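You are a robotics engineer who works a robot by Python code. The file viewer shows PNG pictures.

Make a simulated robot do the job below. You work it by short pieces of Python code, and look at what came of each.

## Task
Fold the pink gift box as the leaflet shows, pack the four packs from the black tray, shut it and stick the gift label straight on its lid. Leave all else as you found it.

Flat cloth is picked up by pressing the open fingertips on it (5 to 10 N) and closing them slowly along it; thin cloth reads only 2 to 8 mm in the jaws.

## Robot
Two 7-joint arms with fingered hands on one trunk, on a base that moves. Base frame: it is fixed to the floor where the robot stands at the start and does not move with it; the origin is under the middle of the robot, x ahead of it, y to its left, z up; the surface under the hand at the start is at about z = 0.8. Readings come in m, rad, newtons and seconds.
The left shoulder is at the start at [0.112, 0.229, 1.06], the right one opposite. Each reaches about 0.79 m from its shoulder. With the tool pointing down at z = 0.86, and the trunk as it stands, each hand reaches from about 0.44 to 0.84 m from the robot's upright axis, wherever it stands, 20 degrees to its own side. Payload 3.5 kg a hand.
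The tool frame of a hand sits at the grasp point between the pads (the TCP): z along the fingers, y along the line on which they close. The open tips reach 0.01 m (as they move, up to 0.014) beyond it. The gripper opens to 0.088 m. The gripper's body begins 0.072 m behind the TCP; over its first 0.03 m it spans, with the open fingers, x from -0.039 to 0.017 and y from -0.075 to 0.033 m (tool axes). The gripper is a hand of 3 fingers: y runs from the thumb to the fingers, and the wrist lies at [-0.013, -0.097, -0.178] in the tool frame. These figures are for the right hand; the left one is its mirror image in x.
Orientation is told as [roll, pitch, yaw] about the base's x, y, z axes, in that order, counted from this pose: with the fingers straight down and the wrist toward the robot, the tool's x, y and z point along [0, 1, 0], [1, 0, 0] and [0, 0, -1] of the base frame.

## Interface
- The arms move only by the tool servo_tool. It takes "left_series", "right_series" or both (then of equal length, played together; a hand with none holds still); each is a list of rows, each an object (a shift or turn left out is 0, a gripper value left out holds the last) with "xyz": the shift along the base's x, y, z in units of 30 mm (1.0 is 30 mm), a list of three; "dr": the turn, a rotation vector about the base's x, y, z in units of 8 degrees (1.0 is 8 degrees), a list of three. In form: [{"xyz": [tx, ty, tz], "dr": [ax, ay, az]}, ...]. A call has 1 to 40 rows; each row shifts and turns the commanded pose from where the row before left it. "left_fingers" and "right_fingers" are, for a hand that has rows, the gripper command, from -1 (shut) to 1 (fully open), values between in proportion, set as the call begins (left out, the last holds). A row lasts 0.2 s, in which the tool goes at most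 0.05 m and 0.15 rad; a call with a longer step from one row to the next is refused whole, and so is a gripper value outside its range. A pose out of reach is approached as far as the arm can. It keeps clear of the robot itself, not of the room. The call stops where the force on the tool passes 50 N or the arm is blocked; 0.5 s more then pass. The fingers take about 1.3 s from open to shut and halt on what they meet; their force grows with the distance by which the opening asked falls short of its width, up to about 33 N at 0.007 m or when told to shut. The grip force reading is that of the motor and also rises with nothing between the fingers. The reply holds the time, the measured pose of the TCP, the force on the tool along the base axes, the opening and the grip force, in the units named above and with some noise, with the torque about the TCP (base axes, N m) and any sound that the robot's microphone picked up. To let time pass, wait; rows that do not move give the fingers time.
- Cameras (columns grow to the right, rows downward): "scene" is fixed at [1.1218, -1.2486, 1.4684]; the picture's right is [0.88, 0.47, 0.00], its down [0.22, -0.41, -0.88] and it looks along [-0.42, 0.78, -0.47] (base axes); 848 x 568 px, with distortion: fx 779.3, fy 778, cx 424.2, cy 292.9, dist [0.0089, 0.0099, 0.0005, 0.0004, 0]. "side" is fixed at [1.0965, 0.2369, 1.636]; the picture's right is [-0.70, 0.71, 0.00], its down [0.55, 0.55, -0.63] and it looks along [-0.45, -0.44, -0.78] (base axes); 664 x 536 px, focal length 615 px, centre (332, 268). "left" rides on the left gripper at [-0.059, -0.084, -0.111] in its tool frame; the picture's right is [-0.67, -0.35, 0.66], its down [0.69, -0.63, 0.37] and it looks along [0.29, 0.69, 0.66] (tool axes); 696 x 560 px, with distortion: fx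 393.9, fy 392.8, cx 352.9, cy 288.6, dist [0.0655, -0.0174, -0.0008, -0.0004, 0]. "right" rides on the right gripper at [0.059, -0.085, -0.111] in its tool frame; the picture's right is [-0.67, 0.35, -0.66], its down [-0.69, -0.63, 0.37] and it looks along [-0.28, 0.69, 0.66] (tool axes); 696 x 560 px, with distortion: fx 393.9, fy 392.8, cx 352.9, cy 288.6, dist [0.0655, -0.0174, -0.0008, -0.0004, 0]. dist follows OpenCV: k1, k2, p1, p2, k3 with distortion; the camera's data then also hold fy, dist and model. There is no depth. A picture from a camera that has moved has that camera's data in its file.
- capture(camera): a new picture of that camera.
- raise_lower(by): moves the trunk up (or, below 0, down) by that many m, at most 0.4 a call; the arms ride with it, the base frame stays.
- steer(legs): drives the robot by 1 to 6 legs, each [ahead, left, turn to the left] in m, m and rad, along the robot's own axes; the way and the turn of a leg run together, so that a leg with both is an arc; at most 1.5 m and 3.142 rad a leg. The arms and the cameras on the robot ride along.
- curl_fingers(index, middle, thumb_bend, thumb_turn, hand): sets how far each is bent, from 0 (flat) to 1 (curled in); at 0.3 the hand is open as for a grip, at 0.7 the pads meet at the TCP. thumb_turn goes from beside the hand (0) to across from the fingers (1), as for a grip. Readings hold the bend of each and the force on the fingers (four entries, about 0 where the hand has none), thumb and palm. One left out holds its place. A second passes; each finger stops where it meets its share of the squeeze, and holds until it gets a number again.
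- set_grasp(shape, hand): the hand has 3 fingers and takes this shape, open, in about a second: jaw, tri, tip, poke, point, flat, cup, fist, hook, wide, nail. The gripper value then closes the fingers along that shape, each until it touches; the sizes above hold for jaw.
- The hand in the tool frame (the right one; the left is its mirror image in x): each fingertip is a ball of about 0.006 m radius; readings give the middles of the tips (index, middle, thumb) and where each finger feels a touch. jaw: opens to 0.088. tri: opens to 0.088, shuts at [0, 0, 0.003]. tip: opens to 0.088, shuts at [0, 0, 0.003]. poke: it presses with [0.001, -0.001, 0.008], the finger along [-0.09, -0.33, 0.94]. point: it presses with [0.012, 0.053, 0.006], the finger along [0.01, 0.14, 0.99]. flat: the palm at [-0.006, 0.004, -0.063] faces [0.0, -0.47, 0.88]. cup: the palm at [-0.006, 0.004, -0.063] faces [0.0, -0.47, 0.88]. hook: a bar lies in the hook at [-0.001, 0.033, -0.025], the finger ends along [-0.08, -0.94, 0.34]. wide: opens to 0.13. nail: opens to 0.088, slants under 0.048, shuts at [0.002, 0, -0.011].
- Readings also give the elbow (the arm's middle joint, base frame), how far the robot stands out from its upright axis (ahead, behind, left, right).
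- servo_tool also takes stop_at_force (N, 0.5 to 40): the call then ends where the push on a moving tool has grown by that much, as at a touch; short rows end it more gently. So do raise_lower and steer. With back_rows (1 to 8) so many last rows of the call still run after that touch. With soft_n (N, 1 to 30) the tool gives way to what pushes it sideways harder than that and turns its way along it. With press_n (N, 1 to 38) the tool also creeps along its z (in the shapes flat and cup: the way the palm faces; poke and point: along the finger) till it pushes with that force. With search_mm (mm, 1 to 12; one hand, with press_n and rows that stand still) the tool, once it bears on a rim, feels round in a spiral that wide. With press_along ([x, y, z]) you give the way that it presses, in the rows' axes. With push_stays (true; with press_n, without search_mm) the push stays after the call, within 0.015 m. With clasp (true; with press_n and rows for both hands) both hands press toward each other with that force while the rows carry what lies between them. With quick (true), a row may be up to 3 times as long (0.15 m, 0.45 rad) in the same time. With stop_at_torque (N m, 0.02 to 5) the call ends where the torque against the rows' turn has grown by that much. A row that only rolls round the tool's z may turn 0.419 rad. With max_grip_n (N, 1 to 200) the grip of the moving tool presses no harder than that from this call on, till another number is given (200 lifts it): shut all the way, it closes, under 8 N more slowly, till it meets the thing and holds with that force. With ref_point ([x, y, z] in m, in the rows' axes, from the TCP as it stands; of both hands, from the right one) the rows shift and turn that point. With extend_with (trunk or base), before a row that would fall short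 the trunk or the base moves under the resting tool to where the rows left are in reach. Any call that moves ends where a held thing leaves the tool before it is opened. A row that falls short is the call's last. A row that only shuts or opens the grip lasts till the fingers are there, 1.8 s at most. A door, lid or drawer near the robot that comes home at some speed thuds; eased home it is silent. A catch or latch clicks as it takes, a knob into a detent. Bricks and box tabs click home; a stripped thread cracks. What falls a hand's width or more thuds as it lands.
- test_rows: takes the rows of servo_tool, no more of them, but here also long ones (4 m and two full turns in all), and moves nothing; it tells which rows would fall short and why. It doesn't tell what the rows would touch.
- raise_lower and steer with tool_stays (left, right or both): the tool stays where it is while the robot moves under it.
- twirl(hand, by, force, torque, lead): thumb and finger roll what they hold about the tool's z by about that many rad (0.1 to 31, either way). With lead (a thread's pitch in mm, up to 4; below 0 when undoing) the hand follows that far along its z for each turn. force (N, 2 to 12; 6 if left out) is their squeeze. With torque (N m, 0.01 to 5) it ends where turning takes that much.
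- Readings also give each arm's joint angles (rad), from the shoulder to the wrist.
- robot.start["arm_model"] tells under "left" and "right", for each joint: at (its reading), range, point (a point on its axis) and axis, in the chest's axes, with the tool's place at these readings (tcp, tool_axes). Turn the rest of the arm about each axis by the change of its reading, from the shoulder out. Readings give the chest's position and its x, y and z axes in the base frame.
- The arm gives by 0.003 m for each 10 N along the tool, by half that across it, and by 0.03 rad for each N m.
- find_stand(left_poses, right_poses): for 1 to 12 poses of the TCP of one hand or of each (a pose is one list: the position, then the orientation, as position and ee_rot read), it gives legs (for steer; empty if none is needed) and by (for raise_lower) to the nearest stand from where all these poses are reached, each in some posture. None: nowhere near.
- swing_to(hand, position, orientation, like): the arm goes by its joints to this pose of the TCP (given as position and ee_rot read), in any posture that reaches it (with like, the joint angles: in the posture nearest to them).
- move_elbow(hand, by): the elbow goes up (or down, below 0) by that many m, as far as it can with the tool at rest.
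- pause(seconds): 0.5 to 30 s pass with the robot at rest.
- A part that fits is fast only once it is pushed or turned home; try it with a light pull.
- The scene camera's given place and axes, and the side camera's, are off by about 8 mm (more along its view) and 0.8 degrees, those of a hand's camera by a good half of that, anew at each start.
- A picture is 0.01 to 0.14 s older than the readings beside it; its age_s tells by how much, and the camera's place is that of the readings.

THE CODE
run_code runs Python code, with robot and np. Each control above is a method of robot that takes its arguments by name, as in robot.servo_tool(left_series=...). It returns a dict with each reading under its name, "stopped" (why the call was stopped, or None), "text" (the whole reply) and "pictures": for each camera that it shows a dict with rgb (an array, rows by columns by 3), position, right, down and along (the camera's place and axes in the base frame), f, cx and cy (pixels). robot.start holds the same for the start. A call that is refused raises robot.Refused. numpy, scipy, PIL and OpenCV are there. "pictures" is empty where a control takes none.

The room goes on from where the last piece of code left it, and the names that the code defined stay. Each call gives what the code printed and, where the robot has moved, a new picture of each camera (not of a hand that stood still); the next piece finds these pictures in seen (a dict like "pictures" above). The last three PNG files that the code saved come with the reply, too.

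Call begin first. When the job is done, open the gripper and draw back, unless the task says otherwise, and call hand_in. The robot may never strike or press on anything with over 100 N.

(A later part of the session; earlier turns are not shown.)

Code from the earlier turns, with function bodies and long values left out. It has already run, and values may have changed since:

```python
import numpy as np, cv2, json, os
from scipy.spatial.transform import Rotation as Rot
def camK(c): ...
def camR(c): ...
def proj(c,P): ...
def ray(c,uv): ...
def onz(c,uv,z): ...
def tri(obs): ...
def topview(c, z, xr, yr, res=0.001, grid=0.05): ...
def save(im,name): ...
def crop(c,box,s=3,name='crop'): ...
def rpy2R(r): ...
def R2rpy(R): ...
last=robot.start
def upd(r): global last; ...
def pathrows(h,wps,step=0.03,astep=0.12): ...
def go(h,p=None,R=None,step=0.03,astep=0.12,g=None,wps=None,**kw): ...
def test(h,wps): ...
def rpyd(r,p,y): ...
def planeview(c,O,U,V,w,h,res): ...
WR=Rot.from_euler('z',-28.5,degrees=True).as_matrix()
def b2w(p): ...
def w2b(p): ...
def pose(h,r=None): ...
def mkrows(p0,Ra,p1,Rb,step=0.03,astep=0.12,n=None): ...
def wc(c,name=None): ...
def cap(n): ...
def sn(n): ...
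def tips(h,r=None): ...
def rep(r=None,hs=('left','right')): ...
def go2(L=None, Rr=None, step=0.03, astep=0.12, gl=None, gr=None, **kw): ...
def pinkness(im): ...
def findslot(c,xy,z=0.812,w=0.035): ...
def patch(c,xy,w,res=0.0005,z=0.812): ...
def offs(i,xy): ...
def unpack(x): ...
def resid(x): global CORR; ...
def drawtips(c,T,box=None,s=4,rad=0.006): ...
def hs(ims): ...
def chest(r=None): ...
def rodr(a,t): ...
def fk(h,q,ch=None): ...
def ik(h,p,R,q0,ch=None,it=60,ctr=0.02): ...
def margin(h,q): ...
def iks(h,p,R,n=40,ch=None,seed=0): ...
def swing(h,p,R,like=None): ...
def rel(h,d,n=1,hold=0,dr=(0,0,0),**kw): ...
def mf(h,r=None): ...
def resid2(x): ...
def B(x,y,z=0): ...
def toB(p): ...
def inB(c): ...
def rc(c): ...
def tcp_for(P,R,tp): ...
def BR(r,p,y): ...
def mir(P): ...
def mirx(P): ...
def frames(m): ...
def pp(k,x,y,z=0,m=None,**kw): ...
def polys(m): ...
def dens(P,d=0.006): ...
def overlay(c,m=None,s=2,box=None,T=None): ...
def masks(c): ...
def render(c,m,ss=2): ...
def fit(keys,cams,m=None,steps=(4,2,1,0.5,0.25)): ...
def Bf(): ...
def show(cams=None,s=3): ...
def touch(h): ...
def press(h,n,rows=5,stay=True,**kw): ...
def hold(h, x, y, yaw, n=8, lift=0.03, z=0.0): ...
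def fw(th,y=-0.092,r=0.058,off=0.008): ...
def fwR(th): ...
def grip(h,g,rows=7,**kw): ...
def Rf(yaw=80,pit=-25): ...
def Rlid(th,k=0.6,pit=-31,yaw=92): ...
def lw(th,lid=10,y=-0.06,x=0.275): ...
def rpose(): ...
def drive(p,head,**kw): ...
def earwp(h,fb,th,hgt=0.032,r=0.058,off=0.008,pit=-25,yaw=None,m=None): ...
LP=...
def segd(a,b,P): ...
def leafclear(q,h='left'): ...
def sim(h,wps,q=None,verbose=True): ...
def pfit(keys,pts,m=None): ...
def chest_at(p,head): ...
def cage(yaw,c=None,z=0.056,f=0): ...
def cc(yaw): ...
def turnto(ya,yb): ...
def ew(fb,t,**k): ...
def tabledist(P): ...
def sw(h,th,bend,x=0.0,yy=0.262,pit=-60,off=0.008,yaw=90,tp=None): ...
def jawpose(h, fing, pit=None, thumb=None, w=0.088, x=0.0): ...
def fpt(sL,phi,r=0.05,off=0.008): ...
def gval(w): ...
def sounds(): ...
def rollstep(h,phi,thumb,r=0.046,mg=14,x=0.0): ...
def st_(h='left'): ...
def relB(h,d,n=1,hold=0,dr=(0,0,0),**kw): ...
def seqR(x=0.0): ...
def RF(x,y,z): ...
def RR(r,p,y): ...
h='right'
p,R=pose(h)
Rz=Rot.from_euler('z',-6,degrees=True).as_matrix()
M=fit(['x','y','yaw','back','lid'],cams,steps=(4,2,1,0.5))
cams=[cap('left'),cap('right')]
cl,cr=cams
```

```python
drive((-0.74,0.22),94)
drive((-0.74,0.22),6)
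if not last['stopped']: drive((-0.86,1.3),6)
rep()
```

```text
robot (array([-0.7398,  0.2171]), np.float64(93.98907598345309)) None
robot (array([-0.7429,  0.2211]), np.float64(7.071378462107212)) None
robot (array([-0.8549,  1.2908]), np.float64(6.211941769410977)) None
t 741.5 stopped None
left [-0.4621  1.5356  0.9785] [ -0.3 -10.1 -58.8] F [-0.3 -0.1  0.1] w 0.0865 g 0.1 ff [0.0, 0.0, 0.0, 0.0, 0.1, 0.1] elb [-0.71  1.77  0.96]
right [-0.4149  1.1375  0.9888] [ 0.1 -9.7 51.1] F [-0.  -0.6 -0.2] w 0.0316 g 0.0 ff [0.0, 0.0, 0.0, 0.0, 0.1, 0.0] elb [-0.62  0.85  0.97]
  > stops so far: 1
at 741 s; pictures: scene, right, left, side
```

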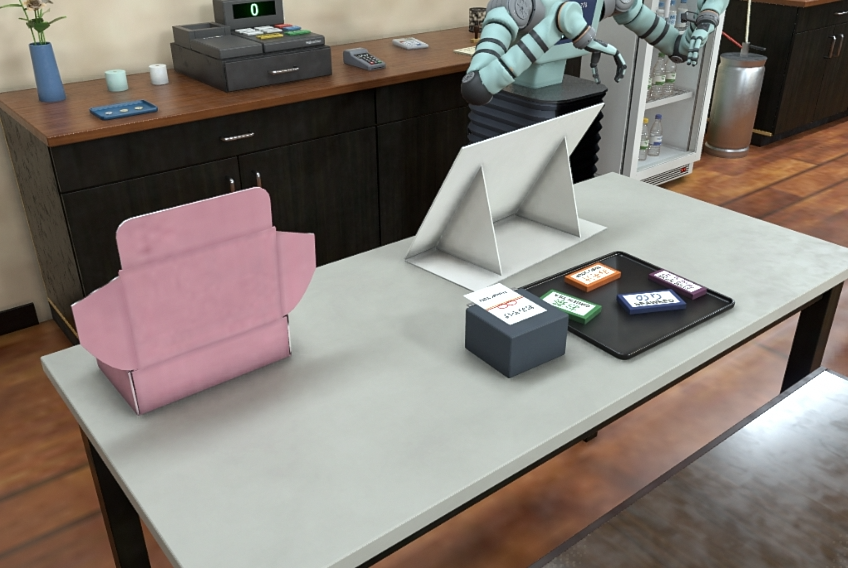

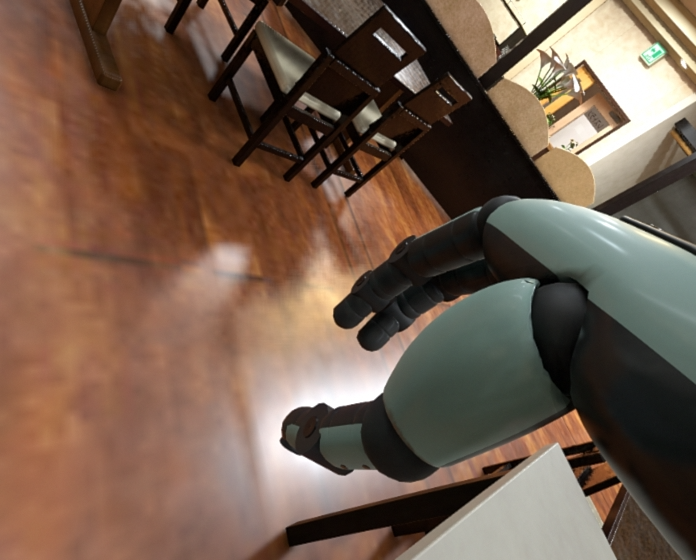

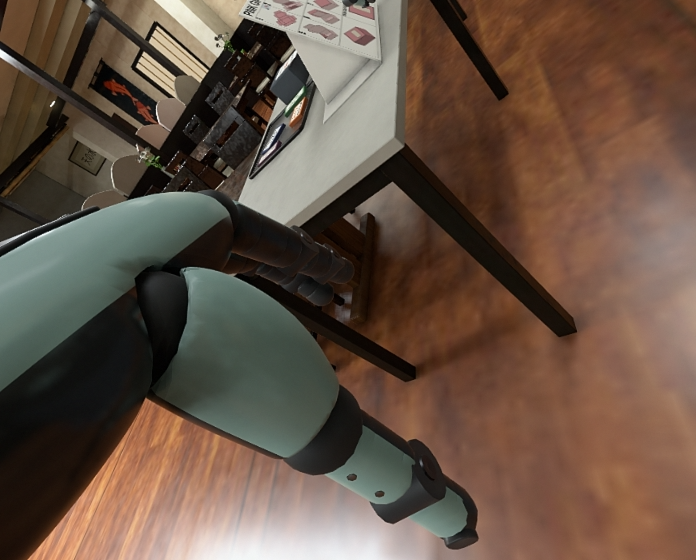

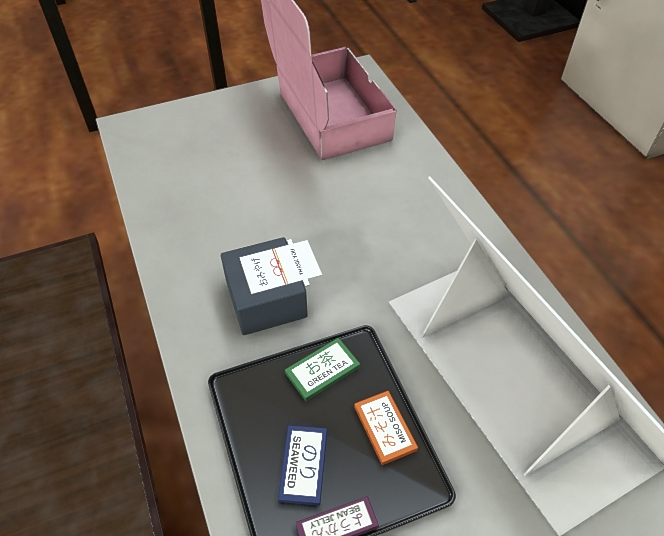

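```python
cl,cr=sn('left'),sn('right')
print('chairs',onz(cr,[(237,163),(212,99),(288,180),(315,186),(348,195),(112,86),(170,31)],0).round(2).tolist())
print('legs',onz(cr,[(290,538)],0).round(3).tolist(),onz(cl,[(570,333),(412,378)],0).round(3).tolist())
print('corners',onz(cr,[(557,444),(400,558)],0.802).round(3).tolist(),onz(cl,[(403,143),(290,221)],0.802).round(3).tolist())
sc,sd=cap('scene'),cap('side')
save(crop(sd,(200,310,470,536),4,None),'a'); save(crop(sc,(500,230,750,370),4.4,None),'b')
def P6(p,R): return w2b(p).tolist()+R2rpy(WR@R).tolist()
for n,p,yw in [('jelly',(0.285,0.645),-90),('sea',(0.305,0.56),20),('miso',(0.18,0.545),3),('tea',(0.235,0.43),-73)]:
    r=robot.find_stand(right_poses=[P6(np.r_[p,0.815],rpyd(0,0,yw))]); print(n,r['text'])
```

```text
chairs [[0.35, 2.53, 0.0], [0.27, 2.9, 0.0], [0.66, 2.58, 0.0], [0.87, 2.64, 0.0], [1.18, 2.72, 0.0], [-0.15, 2.62, 0.0], [0.1, 3.23, 0.0]]
legs [[0.333, 1.025, 0.0]] [[-0.205, 1.0, 0.0], [0.343, 1.048, 0.0]]
corners [[0.374, 1.081, 0.802], [-0.179, 1.036, 0.802]] [[-0.277, 1.066, 0.802], [0.021, 1.061, 0.802]]
jelly legs: [[0.675, -0.075, 0.0]]
by: -0.1
sea legs: [[0.45, -0.675, 0.0]]
by: -0.1
miso legs: [[0.3, -0.45, 0.0]]
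by: -0.1
tea legs: [[0.45, -0.675, 0.0]]
by: 0.0
at 741 s; pictures: scene, side, a.png, b.png
```

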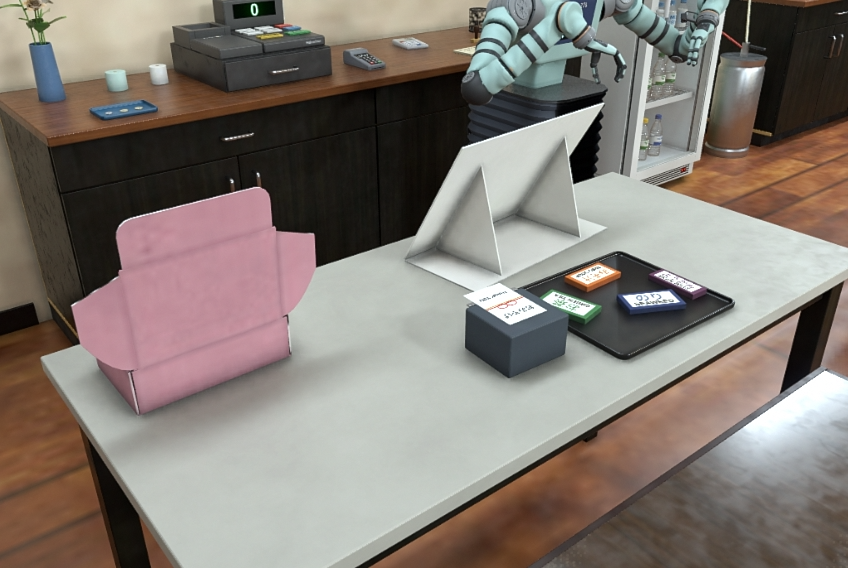

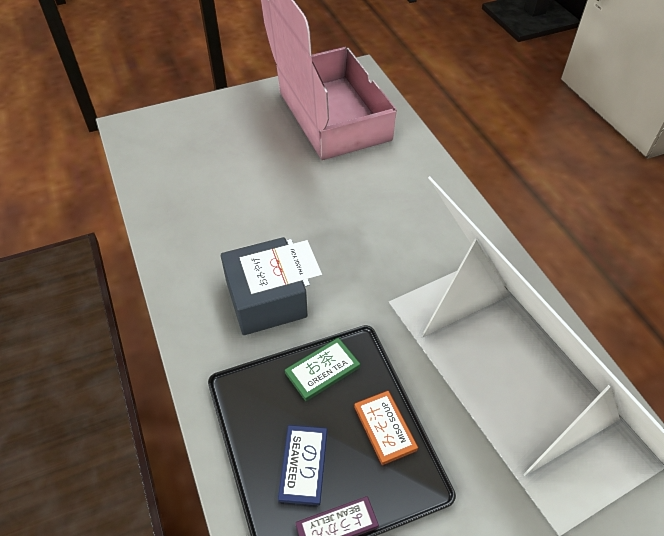

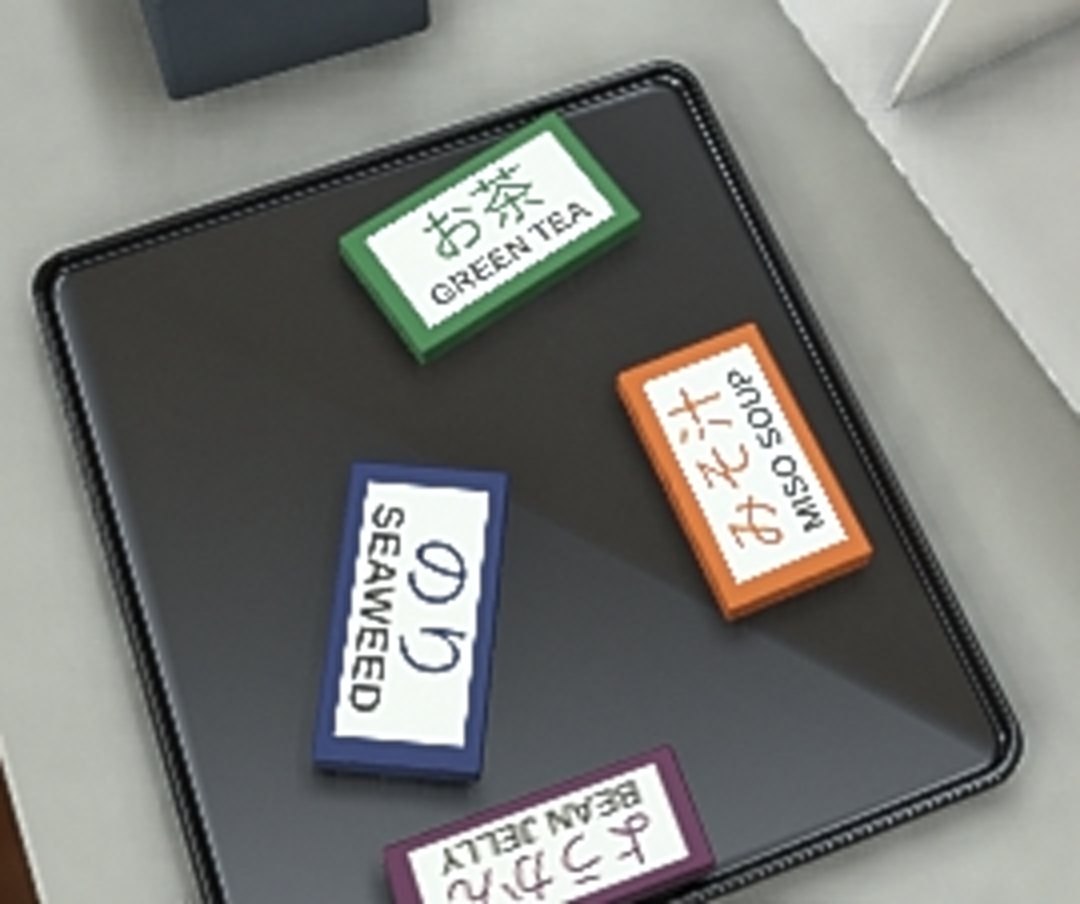

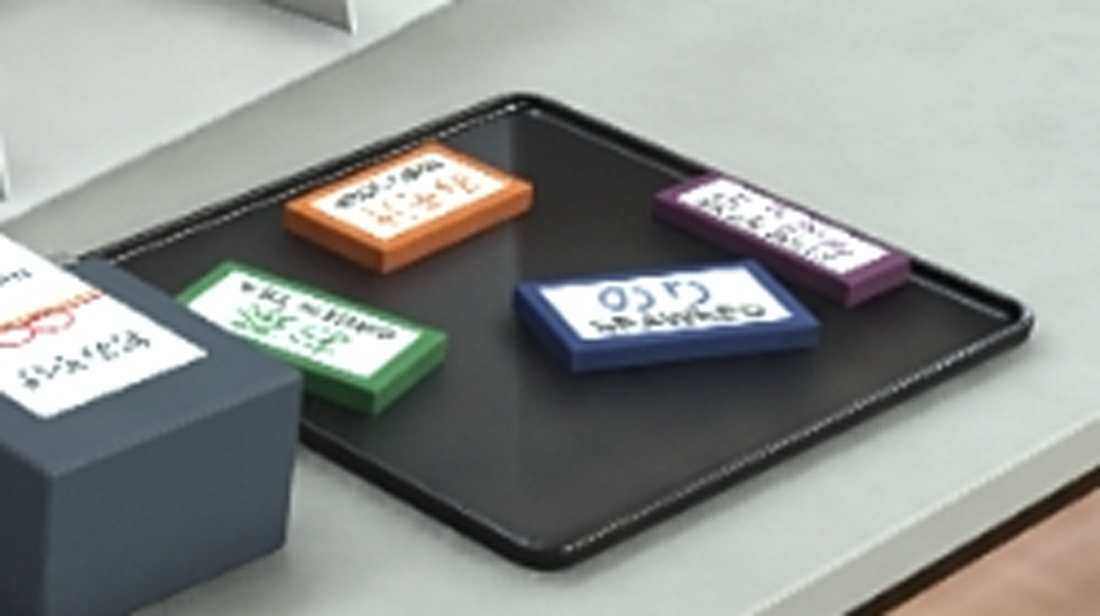

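```python
SD={'tea':[(555,113),(340,243),(420,350),(638,205)],'miso':[(752,323),(617,378),(730,610),(872,548)],'sea':[(352,463),(508,473),(482,767),(313,758)],'jelly':[(385,848),(668,746),(712,850)]}
SC={'tea':[(176,300),(376,393),(447,336),(230,261)],'miso':[(285,203),(383,250),(533,186),(435,143)],'sea':[(575,348),(515,283),(755,260),(820,320)],'jelly':[(847,281),(655,194),(710,171)]}
for k in SD:
    a=np.array(SD[k])/4+[200,310]-0.5; b=np.array(SC[k])/4.4+[500,230]-0.5
    print(k)
    for u,v in zip(a,b): print('  ',tri([(sd,u),(sc,v)]))
    print('  side z.82',onz(sd,a,0.82).round(3).tolist())
```

```text
tea
   (array([0.2007, 0.3927, 0.8234]), [1.2, 1.0])
   (array([0.2922, 0.4177, 0.8155]), [0.4, 0.4])
   (array([0.2754, 0.4704, 0.817 ]), [0.1, 0.1])
   (array([0.1816, 0.4383, 0.8192]), [1.0, 0.9])
  side z.82 [[0.199, 0.389, 0.82], [0.293, 0.421, 0.82], [0.276, 0.472, 0.82], [0.18, 0.438, 0.82]]
miso
   (array([0.1547, 0.495 , 0.8172]), [0.5, 0.4])
   (array([0.2087, 0.5009, 0.8165]), [0.9, 0.7])
   (array([0.1994, 0.5949, 0.8168]), [0.3, 0.2])
   (array([0.1455, 0.589 , 0.8173]), [0.3, 0.2])
  side z.82 [[0.156, 0.497, 0.82], [0.21, 0.503, 0.82], [0.2, 0.596, 0.82], [0.146, 0.59, 0.82]]
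sea
   (array([0.3099, 0.5055, 0.8168]), [0.3, 0.2])
   (array([0.258 , 0.5252, 0.8166]), [0.2, 0.2])
   (array([0.2961, 0.6214, 0.8166]), [0.6, 0.4])
   (array([0.3476, 0.6021, 0.8175]), [0.4, 0.3])
  side z.82 [[0.31, 0.507, 0.82], [0.259, 0.527, 0.82], [0.296, 0.622, 0.82], [0.348, 0.603, 0.82]]
jelly
   (array([0.332 , 0.6365, 0.8179]), [0.6, 0.4])
   (array([0.2342, 0.632 , 0.8172]), [0.7, 0.5])
   (array([0.2317, 0.6677, 0.8176]), [0.4, 0.3])
  side z.82 [[0.333, 0.638, 0.82], [0.235, 0.633, 0.82], [0.232, 0.669, 0.82]]
at 741 s; pictures: none, as the robot has not moved
```

```python
PK={'tea':dict(c=np.array([0.236,0.428]),a=17.5,L=0.097,W=0.055),'miso':dict(c=np.array([0.177,0.545]),a=95.6,L=0.094,W=0.054),'sea':dict(c=np.array([0.303,0.564]),a=68.6,L=0.103,W=0.055),'jelly':dict(c=np.array([0.282,0.652]),a=2.7,L=0.098,W=0.036)}
drive((-0.6,1.65),-10)
if not last['stopped']: drive((0.15,1.68),-84)
upd(robot.raise_lower(by=-0.08)); rep(); print(chest(),last['stands out'],last['trunk travel left (down, up)'])
```

```text
robot (array([-0.6032,  1.6537]), np.float64(-10.4038342893829)) None
robot (array([0.1494, 1.6784]), np.float64(-85.00293921541609)) None
t 750.6 stopped None
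left [0.3844 1.284  0.9011] [   0.2  -10.1 -149.9] F [-0.7  0.2  0. ] w 0.0864 g 0.1 ff [0.1, 0.0, 0.1, 0.0, 0.0, 0.0] elb [0.7  1.54 1.01]
right [-0.014  1.245  0.911] [ -0.2  -9.9 -40.1] F [-0.8 -0.1 -0.7] w 0.0316 g 0.1 ff [0.1, 0.0, 0.1, 0.0, 0.1, 0.0] elb [-0.37  1.46  1.06]
  > stops so far: 1
(array([0.1542, 1.6241, 1.0384]), array([[ 0.0841,  0.9961,  0.0249],
       [-0.9551,  0.0878, -0.2829],
       [-0.284 ,  0.    ,  0.9588]])) [0.468, 0.263, 0.599, 0.598] [-0.127, 0.328]
at 751 s; pictures: scene, right, left, side
```

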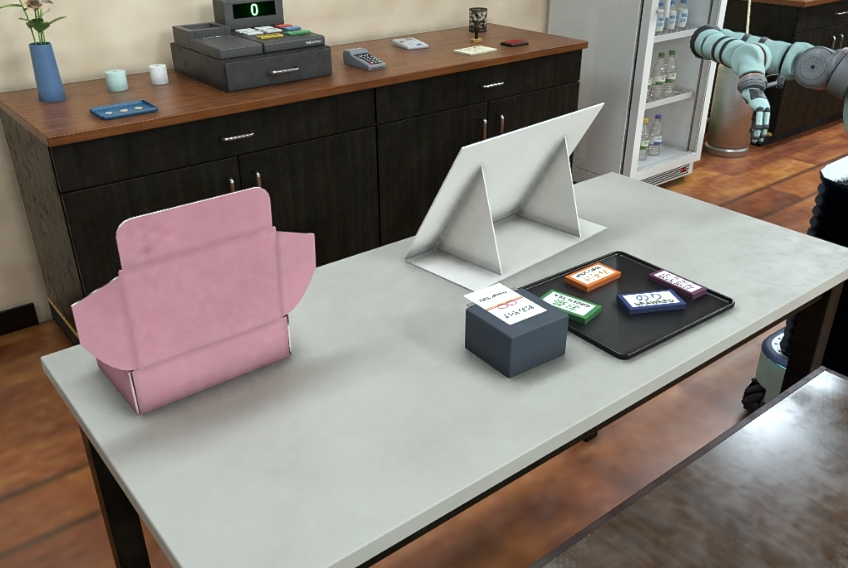

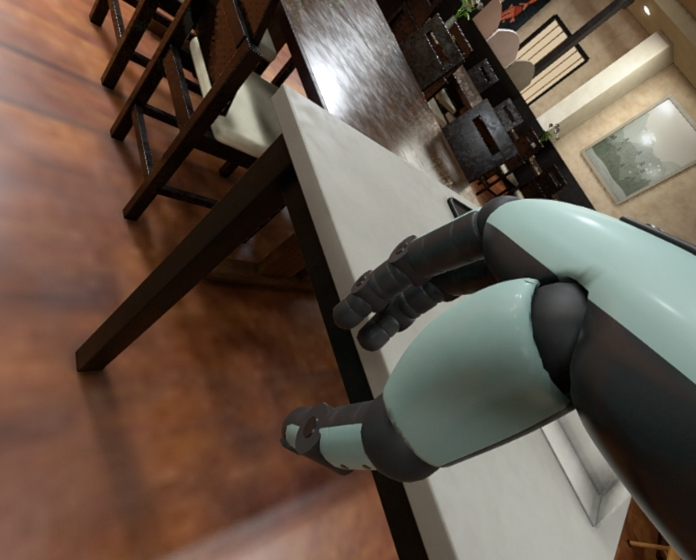

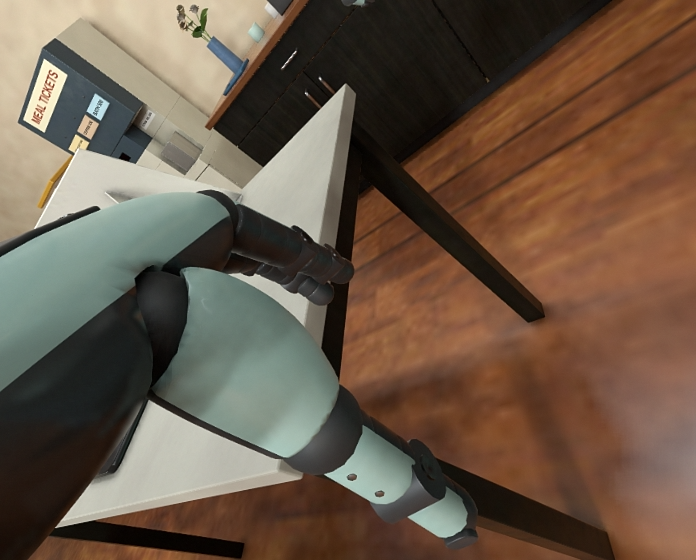

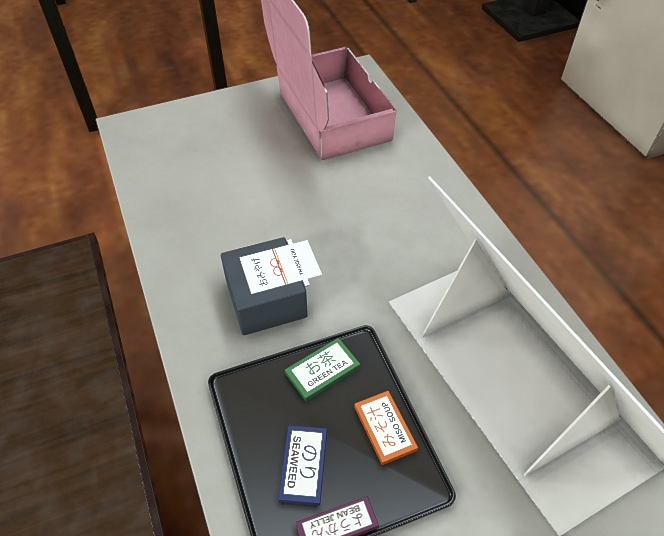

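```python
def search(h,P,R,heads,xs,dd=0.32):
    out=[]
    for hd in heads:
        for x in xs:
            y=1.055+0.1*x+dd; ch=chest_at(np.array([x,y]),hd)
            q,e=ik(h,P,R,[0.9,0.6,-0.5,1.2,1.9,-1.2,0],ch,it=100)
            p_,R_,PP,A=fk(h,q,ch); s=1 if h=='right' else -1; cam=p_+R_@[0.059*s,-0.085,-0.111]
            lc=min(segd(PP[1],PP[3],LP)-0.075,segd(PP[3],PP[5],LP)-0.07,segd(PP[5],PP[6],LP)-0.055,segd(PP[6],p_,LP)-0.05,segd(PP[6],cam,LP)-0.03)
            out.append((np.linalg.norm(PP[5]-PP[1]),hd,x,round(y,3),round(e,3),q.round(2),PP[3].round(2),round(lc,3)))
    out.sort(key=lambda a:a[0])
    for o in out[:6]: print('%.3f'%o[0],*o[1:])
print('sea R'); search('right',np.r_[PK['sea']['c'],0.815],rpyd(0,0,-21.4),(-84,-70,-55,-40),(0.0,0.1,0.2,0.3,0.4))
print('miso L'); search('left',np.r_[PK['miso']['c'],0.815],rpyd(0,0,185.6),(-84,-100,-115,-130,-145),(-0.1,0.0,0.1,0.2,0.3))
print('jelly R'); search('right',np.r_[PK['jelly']['c'],0.815],rpyd(0,0,-87),(-84,-70,-55),(0.1,0.2,0.3,0.4))
print('tea L'); search('left',np.r_[PK['tea']['c'],0.815],rpyd(0,-15,-72.5),(-100,-115,-130,-145),(-0.1,0.0,0.1,0.2,0.3))
print('tea R'); search('right',np.r_[PK['tea']['c'],0.815],rpyd(0,-15,-72.5),(-70,-55,-40,-25),(0.0,0.1,0.2,0.3,0.4))
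PP=fk('right',[0.9,0.6,-0.5,0.065,1.9,-1.2,0])[2]; print(np.linalg.norm(PP[5]-PP[1]))
```

```text
sea R
0.564 -40 0.2 1.395 0.0 [ 0.96  1.21 -0.23  0.79  1.94 -1.42 -0.35] [0.09 0.85 0.97] 0.098
0.570 -40 0.3 1.405 0.0 [ 0.78  1.33 -0.13  0.72  2.13 -1.48 -0.53] [0.15 0.87 0.98] 0.132
0.574 -40 0.1 1.385 0.0 [ 1.21  1.04 -0.36  0.66  1.77 -1.37 -0.28] [0.07 0.84 0.98] 0.076
0.581 -84 0.0 1.375 0.174 [ 1.78  0.13 -1.35  0.54  1.96 -0.76 -0.21] [-0.09  0.96  1.01] 0.054
0.583 -84 0.1 1.385 0.137 [ 1.72  0.22 -1.16  0.51  1.93 -0.93 -0.34] [-0.02  0.96  1.  ] 0.078
0.584 -70 0.1 1.385 0.08 [ 1.64  0.45 -0.97  0.49  1.87 -1.07 -0.33] [0.01 0.91 1.  ] 0.07
miso L
0.583 -100 -0.1 1.365 0.085 [ 1.38  0.7   0.29  0.51  1.46 -2.   -0.9 ] [0.19 0.93 0.97] 0.067
0.584 -115 0.2 1.395 0.059 [ 1.44  0.64  0.03  0.47  1.48 -1.69 -0.72] [0.34 0.9  0.98] 0.085
0.585 -100 0.0 1.375 0.08 [ 1.46  0.56  0.29  0.46  1.32 -1.89 -0.86] [0.25 0.93 0.98] 0.081
0.585 -84 -0.1 1.365 0.133 [ 1.53  0.41  0.14  0.46  1.36 -1.83 -0.95] [0.21 0.99 0.98] 0.081
0.585 -100 0.1 1.385 0.088 [ 1.51  0.49 -0.05  0.46  1.49 -1.7  -0.79] [0.31 0.93 0.98] 0.089
0.585 -84 0.0 1.375 0.133 [ 1.57  0.33 -0.15  0.46  1.51 -1.67 -0.87] [0.27 0.99 0.98] 0.09
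jelly R
0.446 -55 0.3 1.405 0.0 [ 0.89  1.32 -0.52  1.62  1.29 -1.53  1.5 ] [0.03 0.92 0.98] 0.117
0.449 -55 0.4 1.415 0.0 [ 0.58  1.53 -0.34  1.61  1.37 -1.25  1.28] [0.07 0.96 1.01] 0.15
0.466 -55 0.2 1.395 0.0 [ 1.12  1.07 -0.65  1.52  1.23 -1.72  1.65] [0.01 0.88 0.96] 0.088
0.487 -70 0.4 1.415 0.0 [ 1.13  1.09 -0.63  1.4   1.26 -1.45  1.2 ] [0.08 0.97 0.96] 0.167
0.495 -70 0.3 1.405 0.0 [ 1.27  0.89 -0.72  1.34  1.19 -1.59  1.38] [0.05 0.94 0.95] 0.142
0.505 -55 0.1 1.385 0.0 [ 1.31  0.8  -0.72  1.28  1.15 -1.79  1.7 ] [0.01 0.87 0.95] 0.077
tea L
0.570 -145 0.1 1.385 0.0 [ 0.52  1.46 -0.25  0.71  1.08 -0.9   1.15] [0.26 0.85 0.99] 0.095
0.577 -145 0.2 1.395 0.0 [ 0.9   1.31 -0.4   0.61  0.89 -1.03  1.24] [0.29 0.84 0.98] 0.095
0.579 -145 0.0 1.375 0.0 [ 0.26  1.48  0.    0.58  1.26 -0.74  0.8 ] [0.19 0.85 0.99] 0.095
0.584 -130 0.0 1.375 0.0 [ 1.02  1.25 -0.44  0.48  1.   -0.82  0.82] [0.2  0.85 0.98] 0.095
0.585 -115 0.3 1.405 0.094 [ 1.65  0.63 -1.43  0.46  1.01 -1.    1.61] [0.39 0.91 1.01] 0.141
0.585 -115 0.2 1.395 0.058 [ 1.62  0.75 -1.47  0.46  1.12 -0.91  1.46] [0.33 0.89 1.01] 0.118
tea R
0.579 -25 0.1 1.385 0.0 [ 0.76  1.35 -0.24  0.57  1.32 -0.73  0.41] [0.09 0.83 0.98] 0.08
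0.583 -70 0.0 1.375 0.143 [ 1.86  0.4  -2.21  0.5   1.73 -0.39  1.11] [-0.06  0.91  1.03] 0.011
0.584 -25 0.2 1.395 0.0 [ 0.52  1.42 -0.07  0.49  1.65 -0.7   0.05] [0.14 0.84 0.99] 0.104
0.584 -70 0.1 1.385 0.116 [ 1.76  0.55 -1.96  0.48  1.75 -0.41  0.8 ] [-0.01  0.91  1.02] 0.041
0.585 -70 0.2 1.395 0.094 [ 1.66  0.67 -1.69  0.46  1.79 -0.43  0.47] [0.05 0.91 1.01] 0.078
0.585 -70 0.3 1.405 0.087 [ 1.56  0.8  -1.43  0.46  1.85 -0.47  0.16] [0.11 0.92 1.  ] 0.104
0.5885542650700885
at 751 s; pictures: none, as the robot has not moved
```

```python
go2([(RF(0.48,0.25,1.03),RR(0,-10,-30))],[(RF(0.48,-0.25,1.03),RR(0,-10,30))])
for i in range(2):
    upd(robot.raise_lower(by=-0.05)); t,R=chest(); p,hd=rpose(); print(np.linalg.norm(t[:2]-p),t[2],np.degrees(np.arcsin(-R[2,0])),last['stands out'],last['trunk travel left (down, up)'],fk('right',last['right_joint angles'])[2][1]-np.r_[p,0])
rep()
def search(h,P,R,heads,xs,dd=0.32,n=4):
    out=[]
    for hd in heads:
        for x in xs:
            y=1.055+0.1*x+dd; ch=chest_at(np.array([x,y]),hd)
            q,e=ik(h,P,R,[0.9,0.6,-0.5,1.2,1.9,-1.2,0],ch,it=100)
            p_,R_,PP,A=fk(h,q,ch); s=1 if h=='right' else -1; cam=p_+R_@[0.059*s,-0.085,-0.111]
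            lc=min(segd(PP[1],PP[3],LP)-0.075,segd(PP[3],PP[5],LP)-0.07,segd(PP[5],PP[6],LP)-0.055,segd(PP[6],p_,LP)-0.05,segd(PP[6],cam,LP)-0.03)
            out.append((np.linalg.norm(PP[5]-PP[1])+e,hd,x,round(y,3),round(e,3),q.round(2),PP[3].round(2),round(lc,3)))
    out.sort(key=lambda a:a[0])
    for o in out[:n]: print('%.3f'%o[0],*o[1:])
print('sea R'); search('right',np.r_[PK['sea']['c'],0.815],rpyd(0,0,-21.4),(-84,-70,-55,-40),(0.0,0.1,0.2,0.3,0.4))
print('miso L'); search('left',np.r_[PK['miso']['c'],0.815],rpyd(0,0,185.6),(-115,-130,-145,-160),(-0.1,0.0,0.1,0.2,0.3))
print('tea L'); search('left',np.r_[PK['tea']['c'],0.815],rpyd(0,-15,-72.5),(-115,-130,-145),(-0.1,0.0,0.1,0.2,0.3))
```

```text
0.08089925834023447 0.9797 21.604649377842353 [0.546, 0.263, 0.579, 0.579] [-0.077, 0.378] [-0.225  -0.1544  0.9689]
0.10630733747018613 0.9212 27.21301820289868 [0.545, 0.263, 0.565, 0.565] [-0.027, 0.428] [-0.2204 -0.1828  0.9086]
t 755.3 stopped None
left [0.438  1.2221 0.9292] [  -0.4  -10.  -115. ] F [-0.9  0.3  1.8] w 0.0864 g 0.0 ff [0.1, 0.1, 0.1, 0.0, 0.0, 0.0] elb [0.65 1.58 1.08]
right [-0.0579  1.1785  0.9297] [  0.2  -9.9 -55. ] F [-0.1  0.3  0.8] w 0.0316 g 0.1 ff [0.1, 0.1, 0.0, 0.0, 0.0, 0.0] elb [-0.33  1.5   1.07]
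  > stops so far: 1
sea R
0.533 -40 0.2 1.395 0.0 [ 0.96  1.59 -0.15  1.08  2.24 -1.54 -0.11] [0.07 0.83 0.92] 0.068
0.536 -40 0.1 1.385 0.0 [ 1.31  1.37 -0.3   1.06  1.98 -1.61  0.08] [0.04 0.8  0.9 ] 0.03
0.549 -40 0.3 1.405 0.0 [ 0.45  1.74  0.13  0.95  2.54 -1.52 -0.39] [0.13 0.86 0.95] 0.127
0.553 -55 0.2 1.395 0.0 [ 1.57  1.12 -0.4   0.91  1.93 -1.71 -0.03] [0.08 0.82 0.89] 0.051
miso L
0.579 -145 0.2 1.395 0.0 [ 0.89  1.67 -0.12  0.59  2.63 -1.92 -0.59] [0.3  0.82 0.94] 0.069
0.580 -130 0.1 1.385 0.0 [ 1.41  1.45 -0.32  0.56  2.44 -2.09 -0.55] [0.27 0.82 0.93] 0.069
0.581 -130 0.2 1.395 0.0 [ 1.58  1.27 -0.32  0.55  2.2  -2.01 -0.46] [0.31 0.82 0.92] 0.069
0.582 -145 0.3 1.405 0.0 [ 1.39  1.48 -0.31  0.52  2.3  -1.91 -0.49] [0.33 0.82 0.93] 0.069
tea L
0.555 -145 0.1 1.385 0.0 [-0.41  1.75  0.7   0.89  1.45 -0.99  1.13] [0.27 0.85 0.96] 0.095
0.559 -130 0.2 1.395 0.0 [ 1.46  1.27 -0.46  0.85  0.93 -1.44  1.28] [0.32 0.82 0.89] 0.095
0.561 -145 0.2 1.395 0.0 [-0.55  2.11  0.35  0.83  1.8  -0.83  1.3 ] [0.28 0.84 1.01] 0.095
0.566 -115 0.0 1.375 0.0 [ 1.53  1.21 -0.49  0.76  0.99 -1.25  0.96] [0.25 0.84 0.9 ] 0.095
at 755 s; pictures: scene, right, left, side
```

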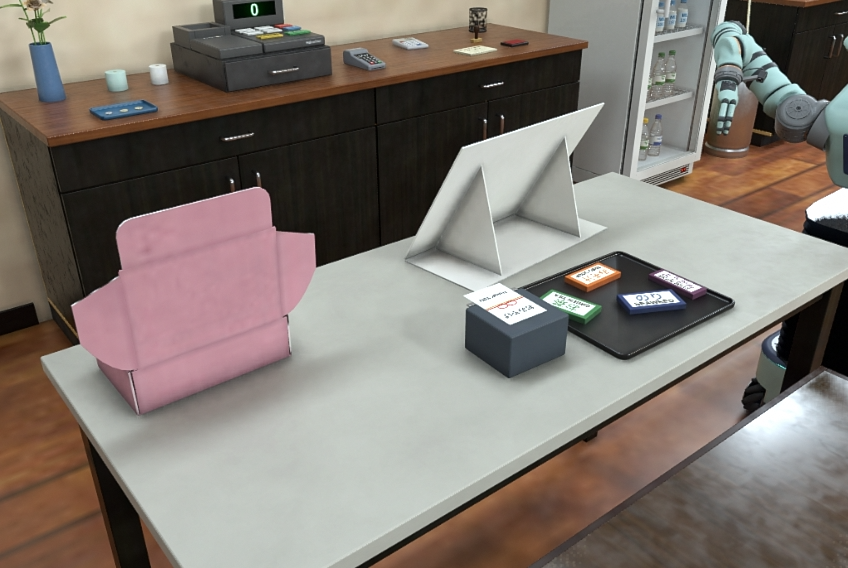

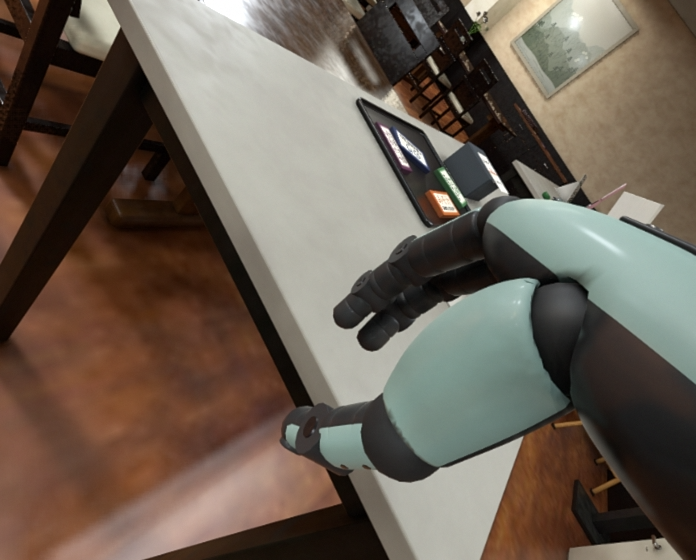

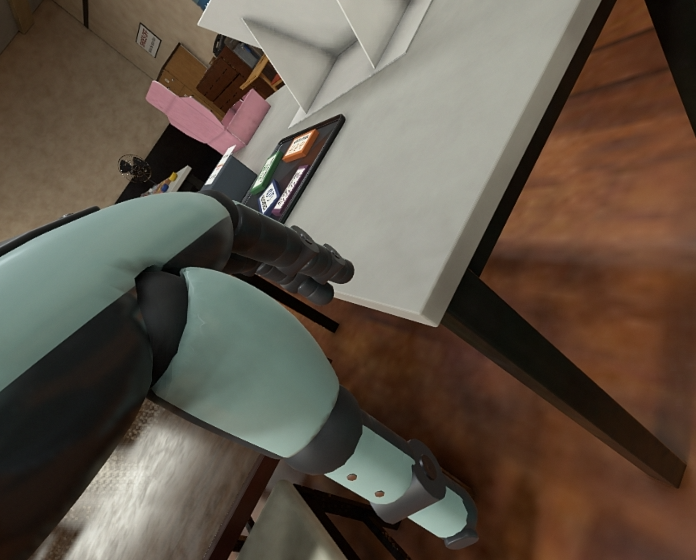

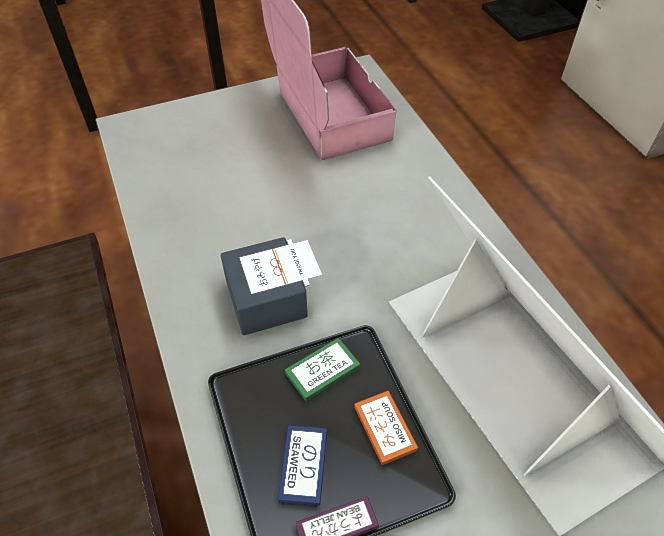

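```python
upd(robot.raise_lower(by=0.06)); print(chest(), proj(sc,np.array([-0.909,0.217,0.9])))
go2([(RF(0.44,0.25,0.99),RR(0,-10,-30))],[(RF(0.44,-0.25,0.99),RR(0,-10,30))])
def simat(h,wps,ch,q=None):
    q=np.array(last[h+'_joint angles']) if q is None else q
    p,R=fk(h,q,ch)[:2]; s=1 if h=='right' else -1
    for p1,R1 in wps:
        rv=Rot.from_matrix(R1@R.T).as_rotvec(); lc=1; zmin=9
        for t in np.linspace(0,1,9)[1:]:
            q,e=ik(h,p+(np.array(p1)-p)*t,Rot.from_rotvec(rv*t).as_matrix()@R,q,ch)
            p_,R_,PP,A=fk(h,q,ch); cam=p_+R_@[0.059*s,-0.085,-0.111]
            lc=min(lc,segd(PP[1],PP[3],LP)-0.075,segd(PP[3],PP[5],LP)-0.07,segd(PP[5],PP[6],LP)-0.055,segd(PP[6],p_,LP)-0.05,segd(PP[6],cam,LP)-0.03); zmin=min(zmin,PP[3][2])
        p,R=np.array(p1),R1
        print(q.round(2),'e%.3f'%e,'d%.3f'%np.linalg.norm(PP[5]-PP[1]),'elb',PP[3].round(2),'wr',PP[5].round(2),'leaf %.3f zmin %.2f'%(lc,zmin))
    return q
for rol in (0,10,-10):
    Rg=rpyd(0,0,-21.4)@rodr((0,1,0),np.radians(rol)); c=PK['sea']['c']
    print(rol); simat('right',[(np.array([0.32,0.8,0.95]),Rg),(np.r_[c,0.88],Rg),(np.r_[c,0.815],Rg)],chest_at(np.array([0.24,1.385]),-45))
```

```text
(array([0.1559, 1.6032, 0.9933]), array([[ 0.0822,  0.9961,  0.0308],
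       [-0.9328,  0.0878, -0.3493],
       [-0.3507,  0.    ,  0.9365]])) [[216.3401 122.3321]]
0
[ 1.15  2.23 -0.67  2.11  2.4  -0.97  0.23] e0.000 d0.340 elb [-0.03  0.96  1.14] wr [0.23 0.82 1.13] leaf 0.125 zmin 1.14
[ 1.29  1.53 -0.72  0.99  2.33 -1.43 -0.24] e0.000 d0.544 elb [0.08 0.84 1.01] wr [0.21 0.59 1.06] leaf 0.041 zmin 1.01
[ 1.14  1.49 -0.71  1.02  2.31 -1.26 -0.34] e0.000 d0.541 elb [0.07 0.84 0.99] wr [0.21 0.59 0.99] leaf 0.064 zmin 0.99
10
[ 1.21  2.18 -0.77  2.02  2.6  -1.03  0.14] e0.000 d0.361 elb [-0.03  0.95  1.13] wr [0.21 0.8  1.12] leaf 0.105 zmin 1.13
[ 1.44  1.43 -0.82  0.72  2.52 -1.64 -0.24] e0.000 d0.570 elb [0.11 0.83 1.01] wr [0.2  0.56 1.05] leaf 0.038 zmin 1.01
[ 1.28  1.4  -0.8   0.75  2.52 -1.48 -0.36] e0.000 d0.568 elb [0.1  0.83 0.98] wr [0.2  0.56 0.99] leaf 0.083 zmin 0.98
-10
[ 1.06  2.28 -0.56  2.2   2.18 -0.92  0.35] e0.000 d0.318 elb [-0.03  0.97  1.15] wr [0.24 0.85 1.13] leaf 0.145 zmin 1.15
[ 1.16  1.59 -0.61  1.2   2.12 -1.28 -0.2 ] e0.000 d0.518 elb [0.05 0.85 1.01] wr [0.22 0.62 1.06] leaf 0.045 zmin 1.01
[ 1.02  1.55 -0.62  1.22  2.07 -1.09 -0.28] e0.000 d0.514 elb [0.05 0.85 0.99] wr [0.22 0.62 0.99] leaf 0.056 zmin 0.99
at 758 s; pictures: scene, right, left, side
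```

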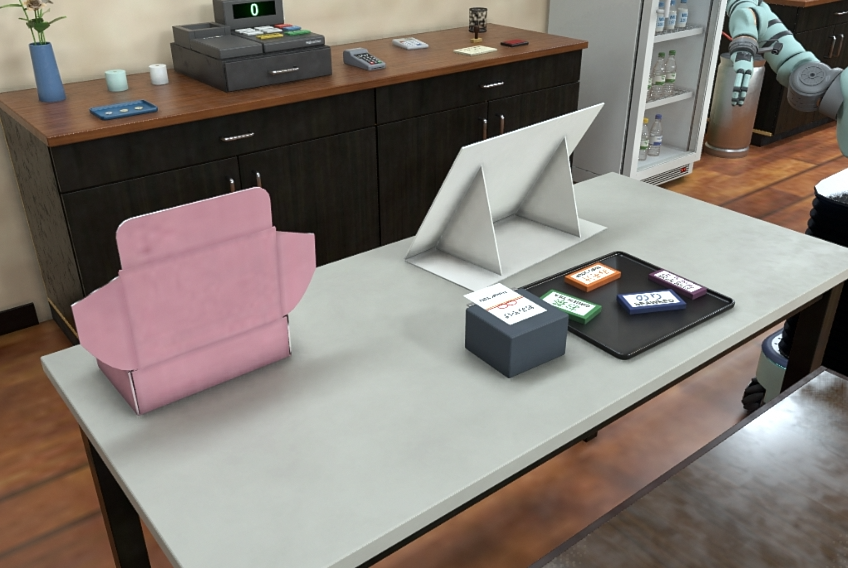

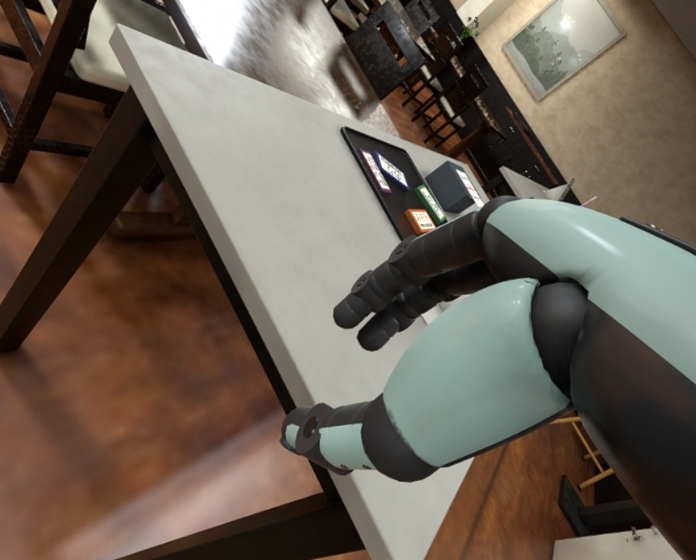

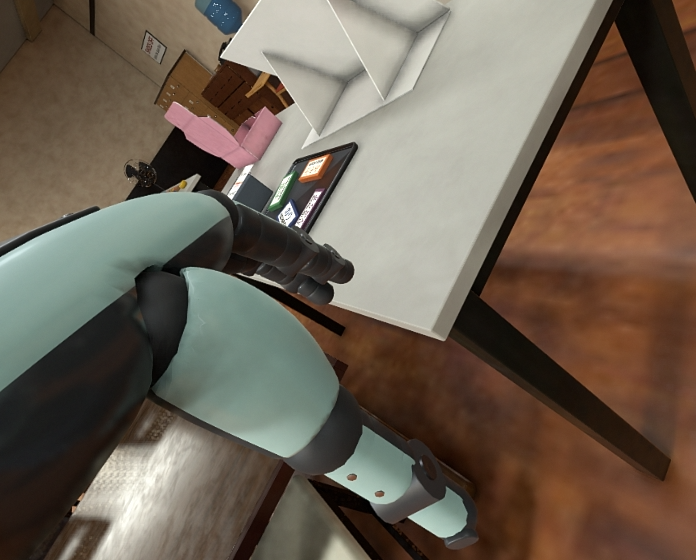

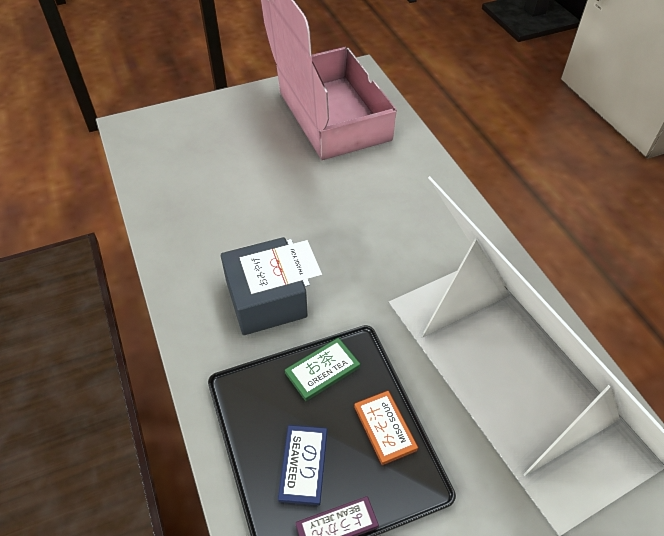

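```python
w_=onz(sd,[(578,300),(590,325),(640,398),(660,420)],0.08)[:,:2]-[-0.909,0.217]; print(w_.round(3),np.linalg.norm(w_,axis=1).round(3))
print('leaflet top-left',tri([(sd,(664,430)),(sc,(603,104))]), onz(sc,[(603,104)],1.067))
ims=[]
for c in (sc,cap('left')):
    im=c['rgb'].copy()
    for q in proj(c,LP): cv2.circle(im,(int(q[0]),int(q[1])),1,(255,0,0),-1)
    ims.append(im)
save(hs(ims),'a')
Rg=rpyd(0,0,-21.4); c=PK['sea']['c']
for S,hd in [((0.30,1.40),-42),((0.28,1.39),-50),((0.36,1.41),-40)]:
  for rol in (0,-8):
    Rg=rpyd(0,0,-21.4)@rodr((0,1,0),np.radians(rol))
    print(S,hd,rol); simat('right',[(np.array([0.42,0.75,0.92]),Rg),(np.r_[c+[0.04,0],0.86],Rg),(np.r_[c,0.85],Rg),(np.r_[c,0.815],Rg)],chest_at(np.array(S),hd))
```

```text
[[ 0.208 -0.184]
 [ 0.222 -0.091]
 [ 0.22   0.162]
 [ 0.206  0.234]] [0.278 0.24  0.273 0.312]
leaflet top-left (array([-0.0272,  0.7323,  1.0665]), [2.1, 1.0]) [[-0.0214  0.7286  1.067 ]]
(0.3, 1.4) -42 0
[ 1.06  2.03 -0.65  1.89  2.28 -1.01  0.21] e0.000 d0.392 elb [0.07 0.91 1.1 ] wr [0.33 0.77 1.1 ] leaf 0.122 zmin 1.10
[ 1.17  1.6  -0.73  0.91  2.45 -1.39 -0.39] e0.000 d0.552 elb [0.14 0.85 1.01] wr [0.25 0.59 1.04] leaf 0.103 zmin 1.01
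[ 1.05  1.66 -0.7   0.9   2.57 -1.37 -0.5 ] e0.000 d0.553 elb [0.12 0.86 1.02] wr [0.21 0.59 1.03] leaf 0.102 zmin 1.01
[ 0.97  1.63 -0.71  0.92  2.58 -1.28 -0.57] e0.000 d0.552 elb [0.12 0.86 1.  ] wr [0.21 0.59 0.99] leaf 0.102 zmin 1.00
(0.3, 1.4) -42 -8
[ 0.98  2.06 -0.56  1.97  2.09 -0.98  0.31] e0.000 d0.374 elb [0.07 0.92 1.11] wr [0.33 0.8  1.1 ] leaf 0.127 zmin 1.11
[ 1.05  1.68 -0.67  1.1   2.31 -1.2  -0.39] e0.000 d0.531 elb [0.12 0.86 1.02] wr [0.26 0.61 1.04] leaf 0.102 zmin 1.02
[ 0.9   1.75 -0.65  1.1   2.47 -1.14 -0.54] e0.000 d0.531 elb [0.1  0.87 1.03] wr [0.22 0.61 1.03] leaf 0.092 zmin 1.02
[ 0.84  1.72 -0.66  1.11  2.46 -1.04 -0.6 ] e0.000 d0.530 elb [0.1  0.87 1.02] wr [0.22 0.61 0.99] leaf 0.092 zmin 1.02
(0.28, 1.39) -50 0
[ 1.2   1.48 -0.42  1.82  2.01 -1.52  0.6 ] e0.000 d0.407 elb [0.07 0.86 1.  ] wr [0.33 0.77 1.1 ] leaf 0.076 zmin 1.00
[ 1.31  1.23 -0.39  0.88  2.02 -1.62 -0.17] e0.000 d0.556 elb [0.13 0.84 0.97] wr [0.25 0.59 1.04] leaf 0.085 zmin 0.96
[ 1.2   1.3  -0.34  0.91  2.08 -1.61 -0.23] e0.000 d0.553 elb [0.11 0.85 0.96] wr [0.21 0.59 1.03] leaf 0.105 zmin 0.96
[ 1.12  1.27 -0.32  0.92  2.06 -1.53 -0.29] e0.000 d0.552 elb [0.1  0.85 0.94] wr [0.21 0.59 0.99] leaf 0.106 zmin 0.94
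(0.28, 1.39) -50 -8
[ 1.21  1.47 -0.42  1.9   1.89 -1.57  0.66] e0.000 d0.390 elb [0.07 0.86 1.  ] wr [0.33 0.8  1.1 ] leaf 0.076 zmin 1.00
[ 1.21  1.27 -0.35  1.06  1.89 -1.52 -0.15] e0.000 d0.535 elb [0.11 0.85 0.96] wr [0.26 0.61 1.04] leaf 0.085 zmin 0.96
[ 1.08  1.33 -0.28  1.09  1.95 -1.49 -0.22] e0.000 d0.532 elb [0.08 0.85 0.95] wr [0.22 0.61 1.03] leaf 0.098 zmin 0.95
[ 1.01  1.3  -0.27  1.1   1.92 -1.41 -0.26] e0.000 d0.530 elb [0.08 0.86 0.94] wr [0.22 0.61 0.99] leaf 0.099 zmin 0.94
(0.36, 1.41) -40 0
[ 1.3   2.26 -1.06  1.9   2.52 -0.93 -0.13] e0.000 d0.388 elb [0.11 0.97 1.13] wr [0.33 0.77 1.1 ] leaf 0.187 zmin 1.13
[ 1.28  1.74 -1.14  0.8   2.83 -1.38 -0.66] e0.001 d0.563 elb [0.2  0.87 1.04] wr [0.25 0.59 1.04] leaf 0.149 zmin 1.04
[ 0.93  1.73 -0.76  0.72  2.83 -1.46 -0.7 ] e0.000 d0.570 elb [0.18 0.87 1.02] wr [0.21 0.59 1.03] leaf 0.129 zmin 1.02
[ 0.82  1.7  -0.71  0.74  2.83 -1.38 -0.76] e0.000 d0.568 elb [0.18 0.87 1.01] wr [0.21 0.59 0.99] leaf 0.130 zmin 1.01
(0.36, 1.41) -40 -8
[ 1.25  2.3  -1.01  2.    2.32 -0.84 -0.06] e0.000 d0.367 elb [0.11 0.97 1.14] wr [0.33 0.8  1.1 ] leaf 0.199 zmin 1.14
[ 1.33  1.86 -1.26  1.03  2.73 -1.11 -0.73] e0.000 d0.539 elb [0.17 0.89 1.06] wr [0.26 0.61 1.04] leaf 0.149 zmin 1.06
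[ 1.17  1.89 -1.22  0.99  2.83 -1.12 -0.87] e0.018 d0.544 elb [0.16 0.89 1.06] wr [0.22 0.61 1.03] leaf 0.134 zmin 1.06
[ 0.57  1.82 -0.62  0.97  2.83 -1.07 -0.89] e0.000 d0.546 elb [0.16 0.89 1.04] wr [0.22 0.61 0.99] leaf 0.133 zmin 1.04
at 758 s; pictures: a.png
```

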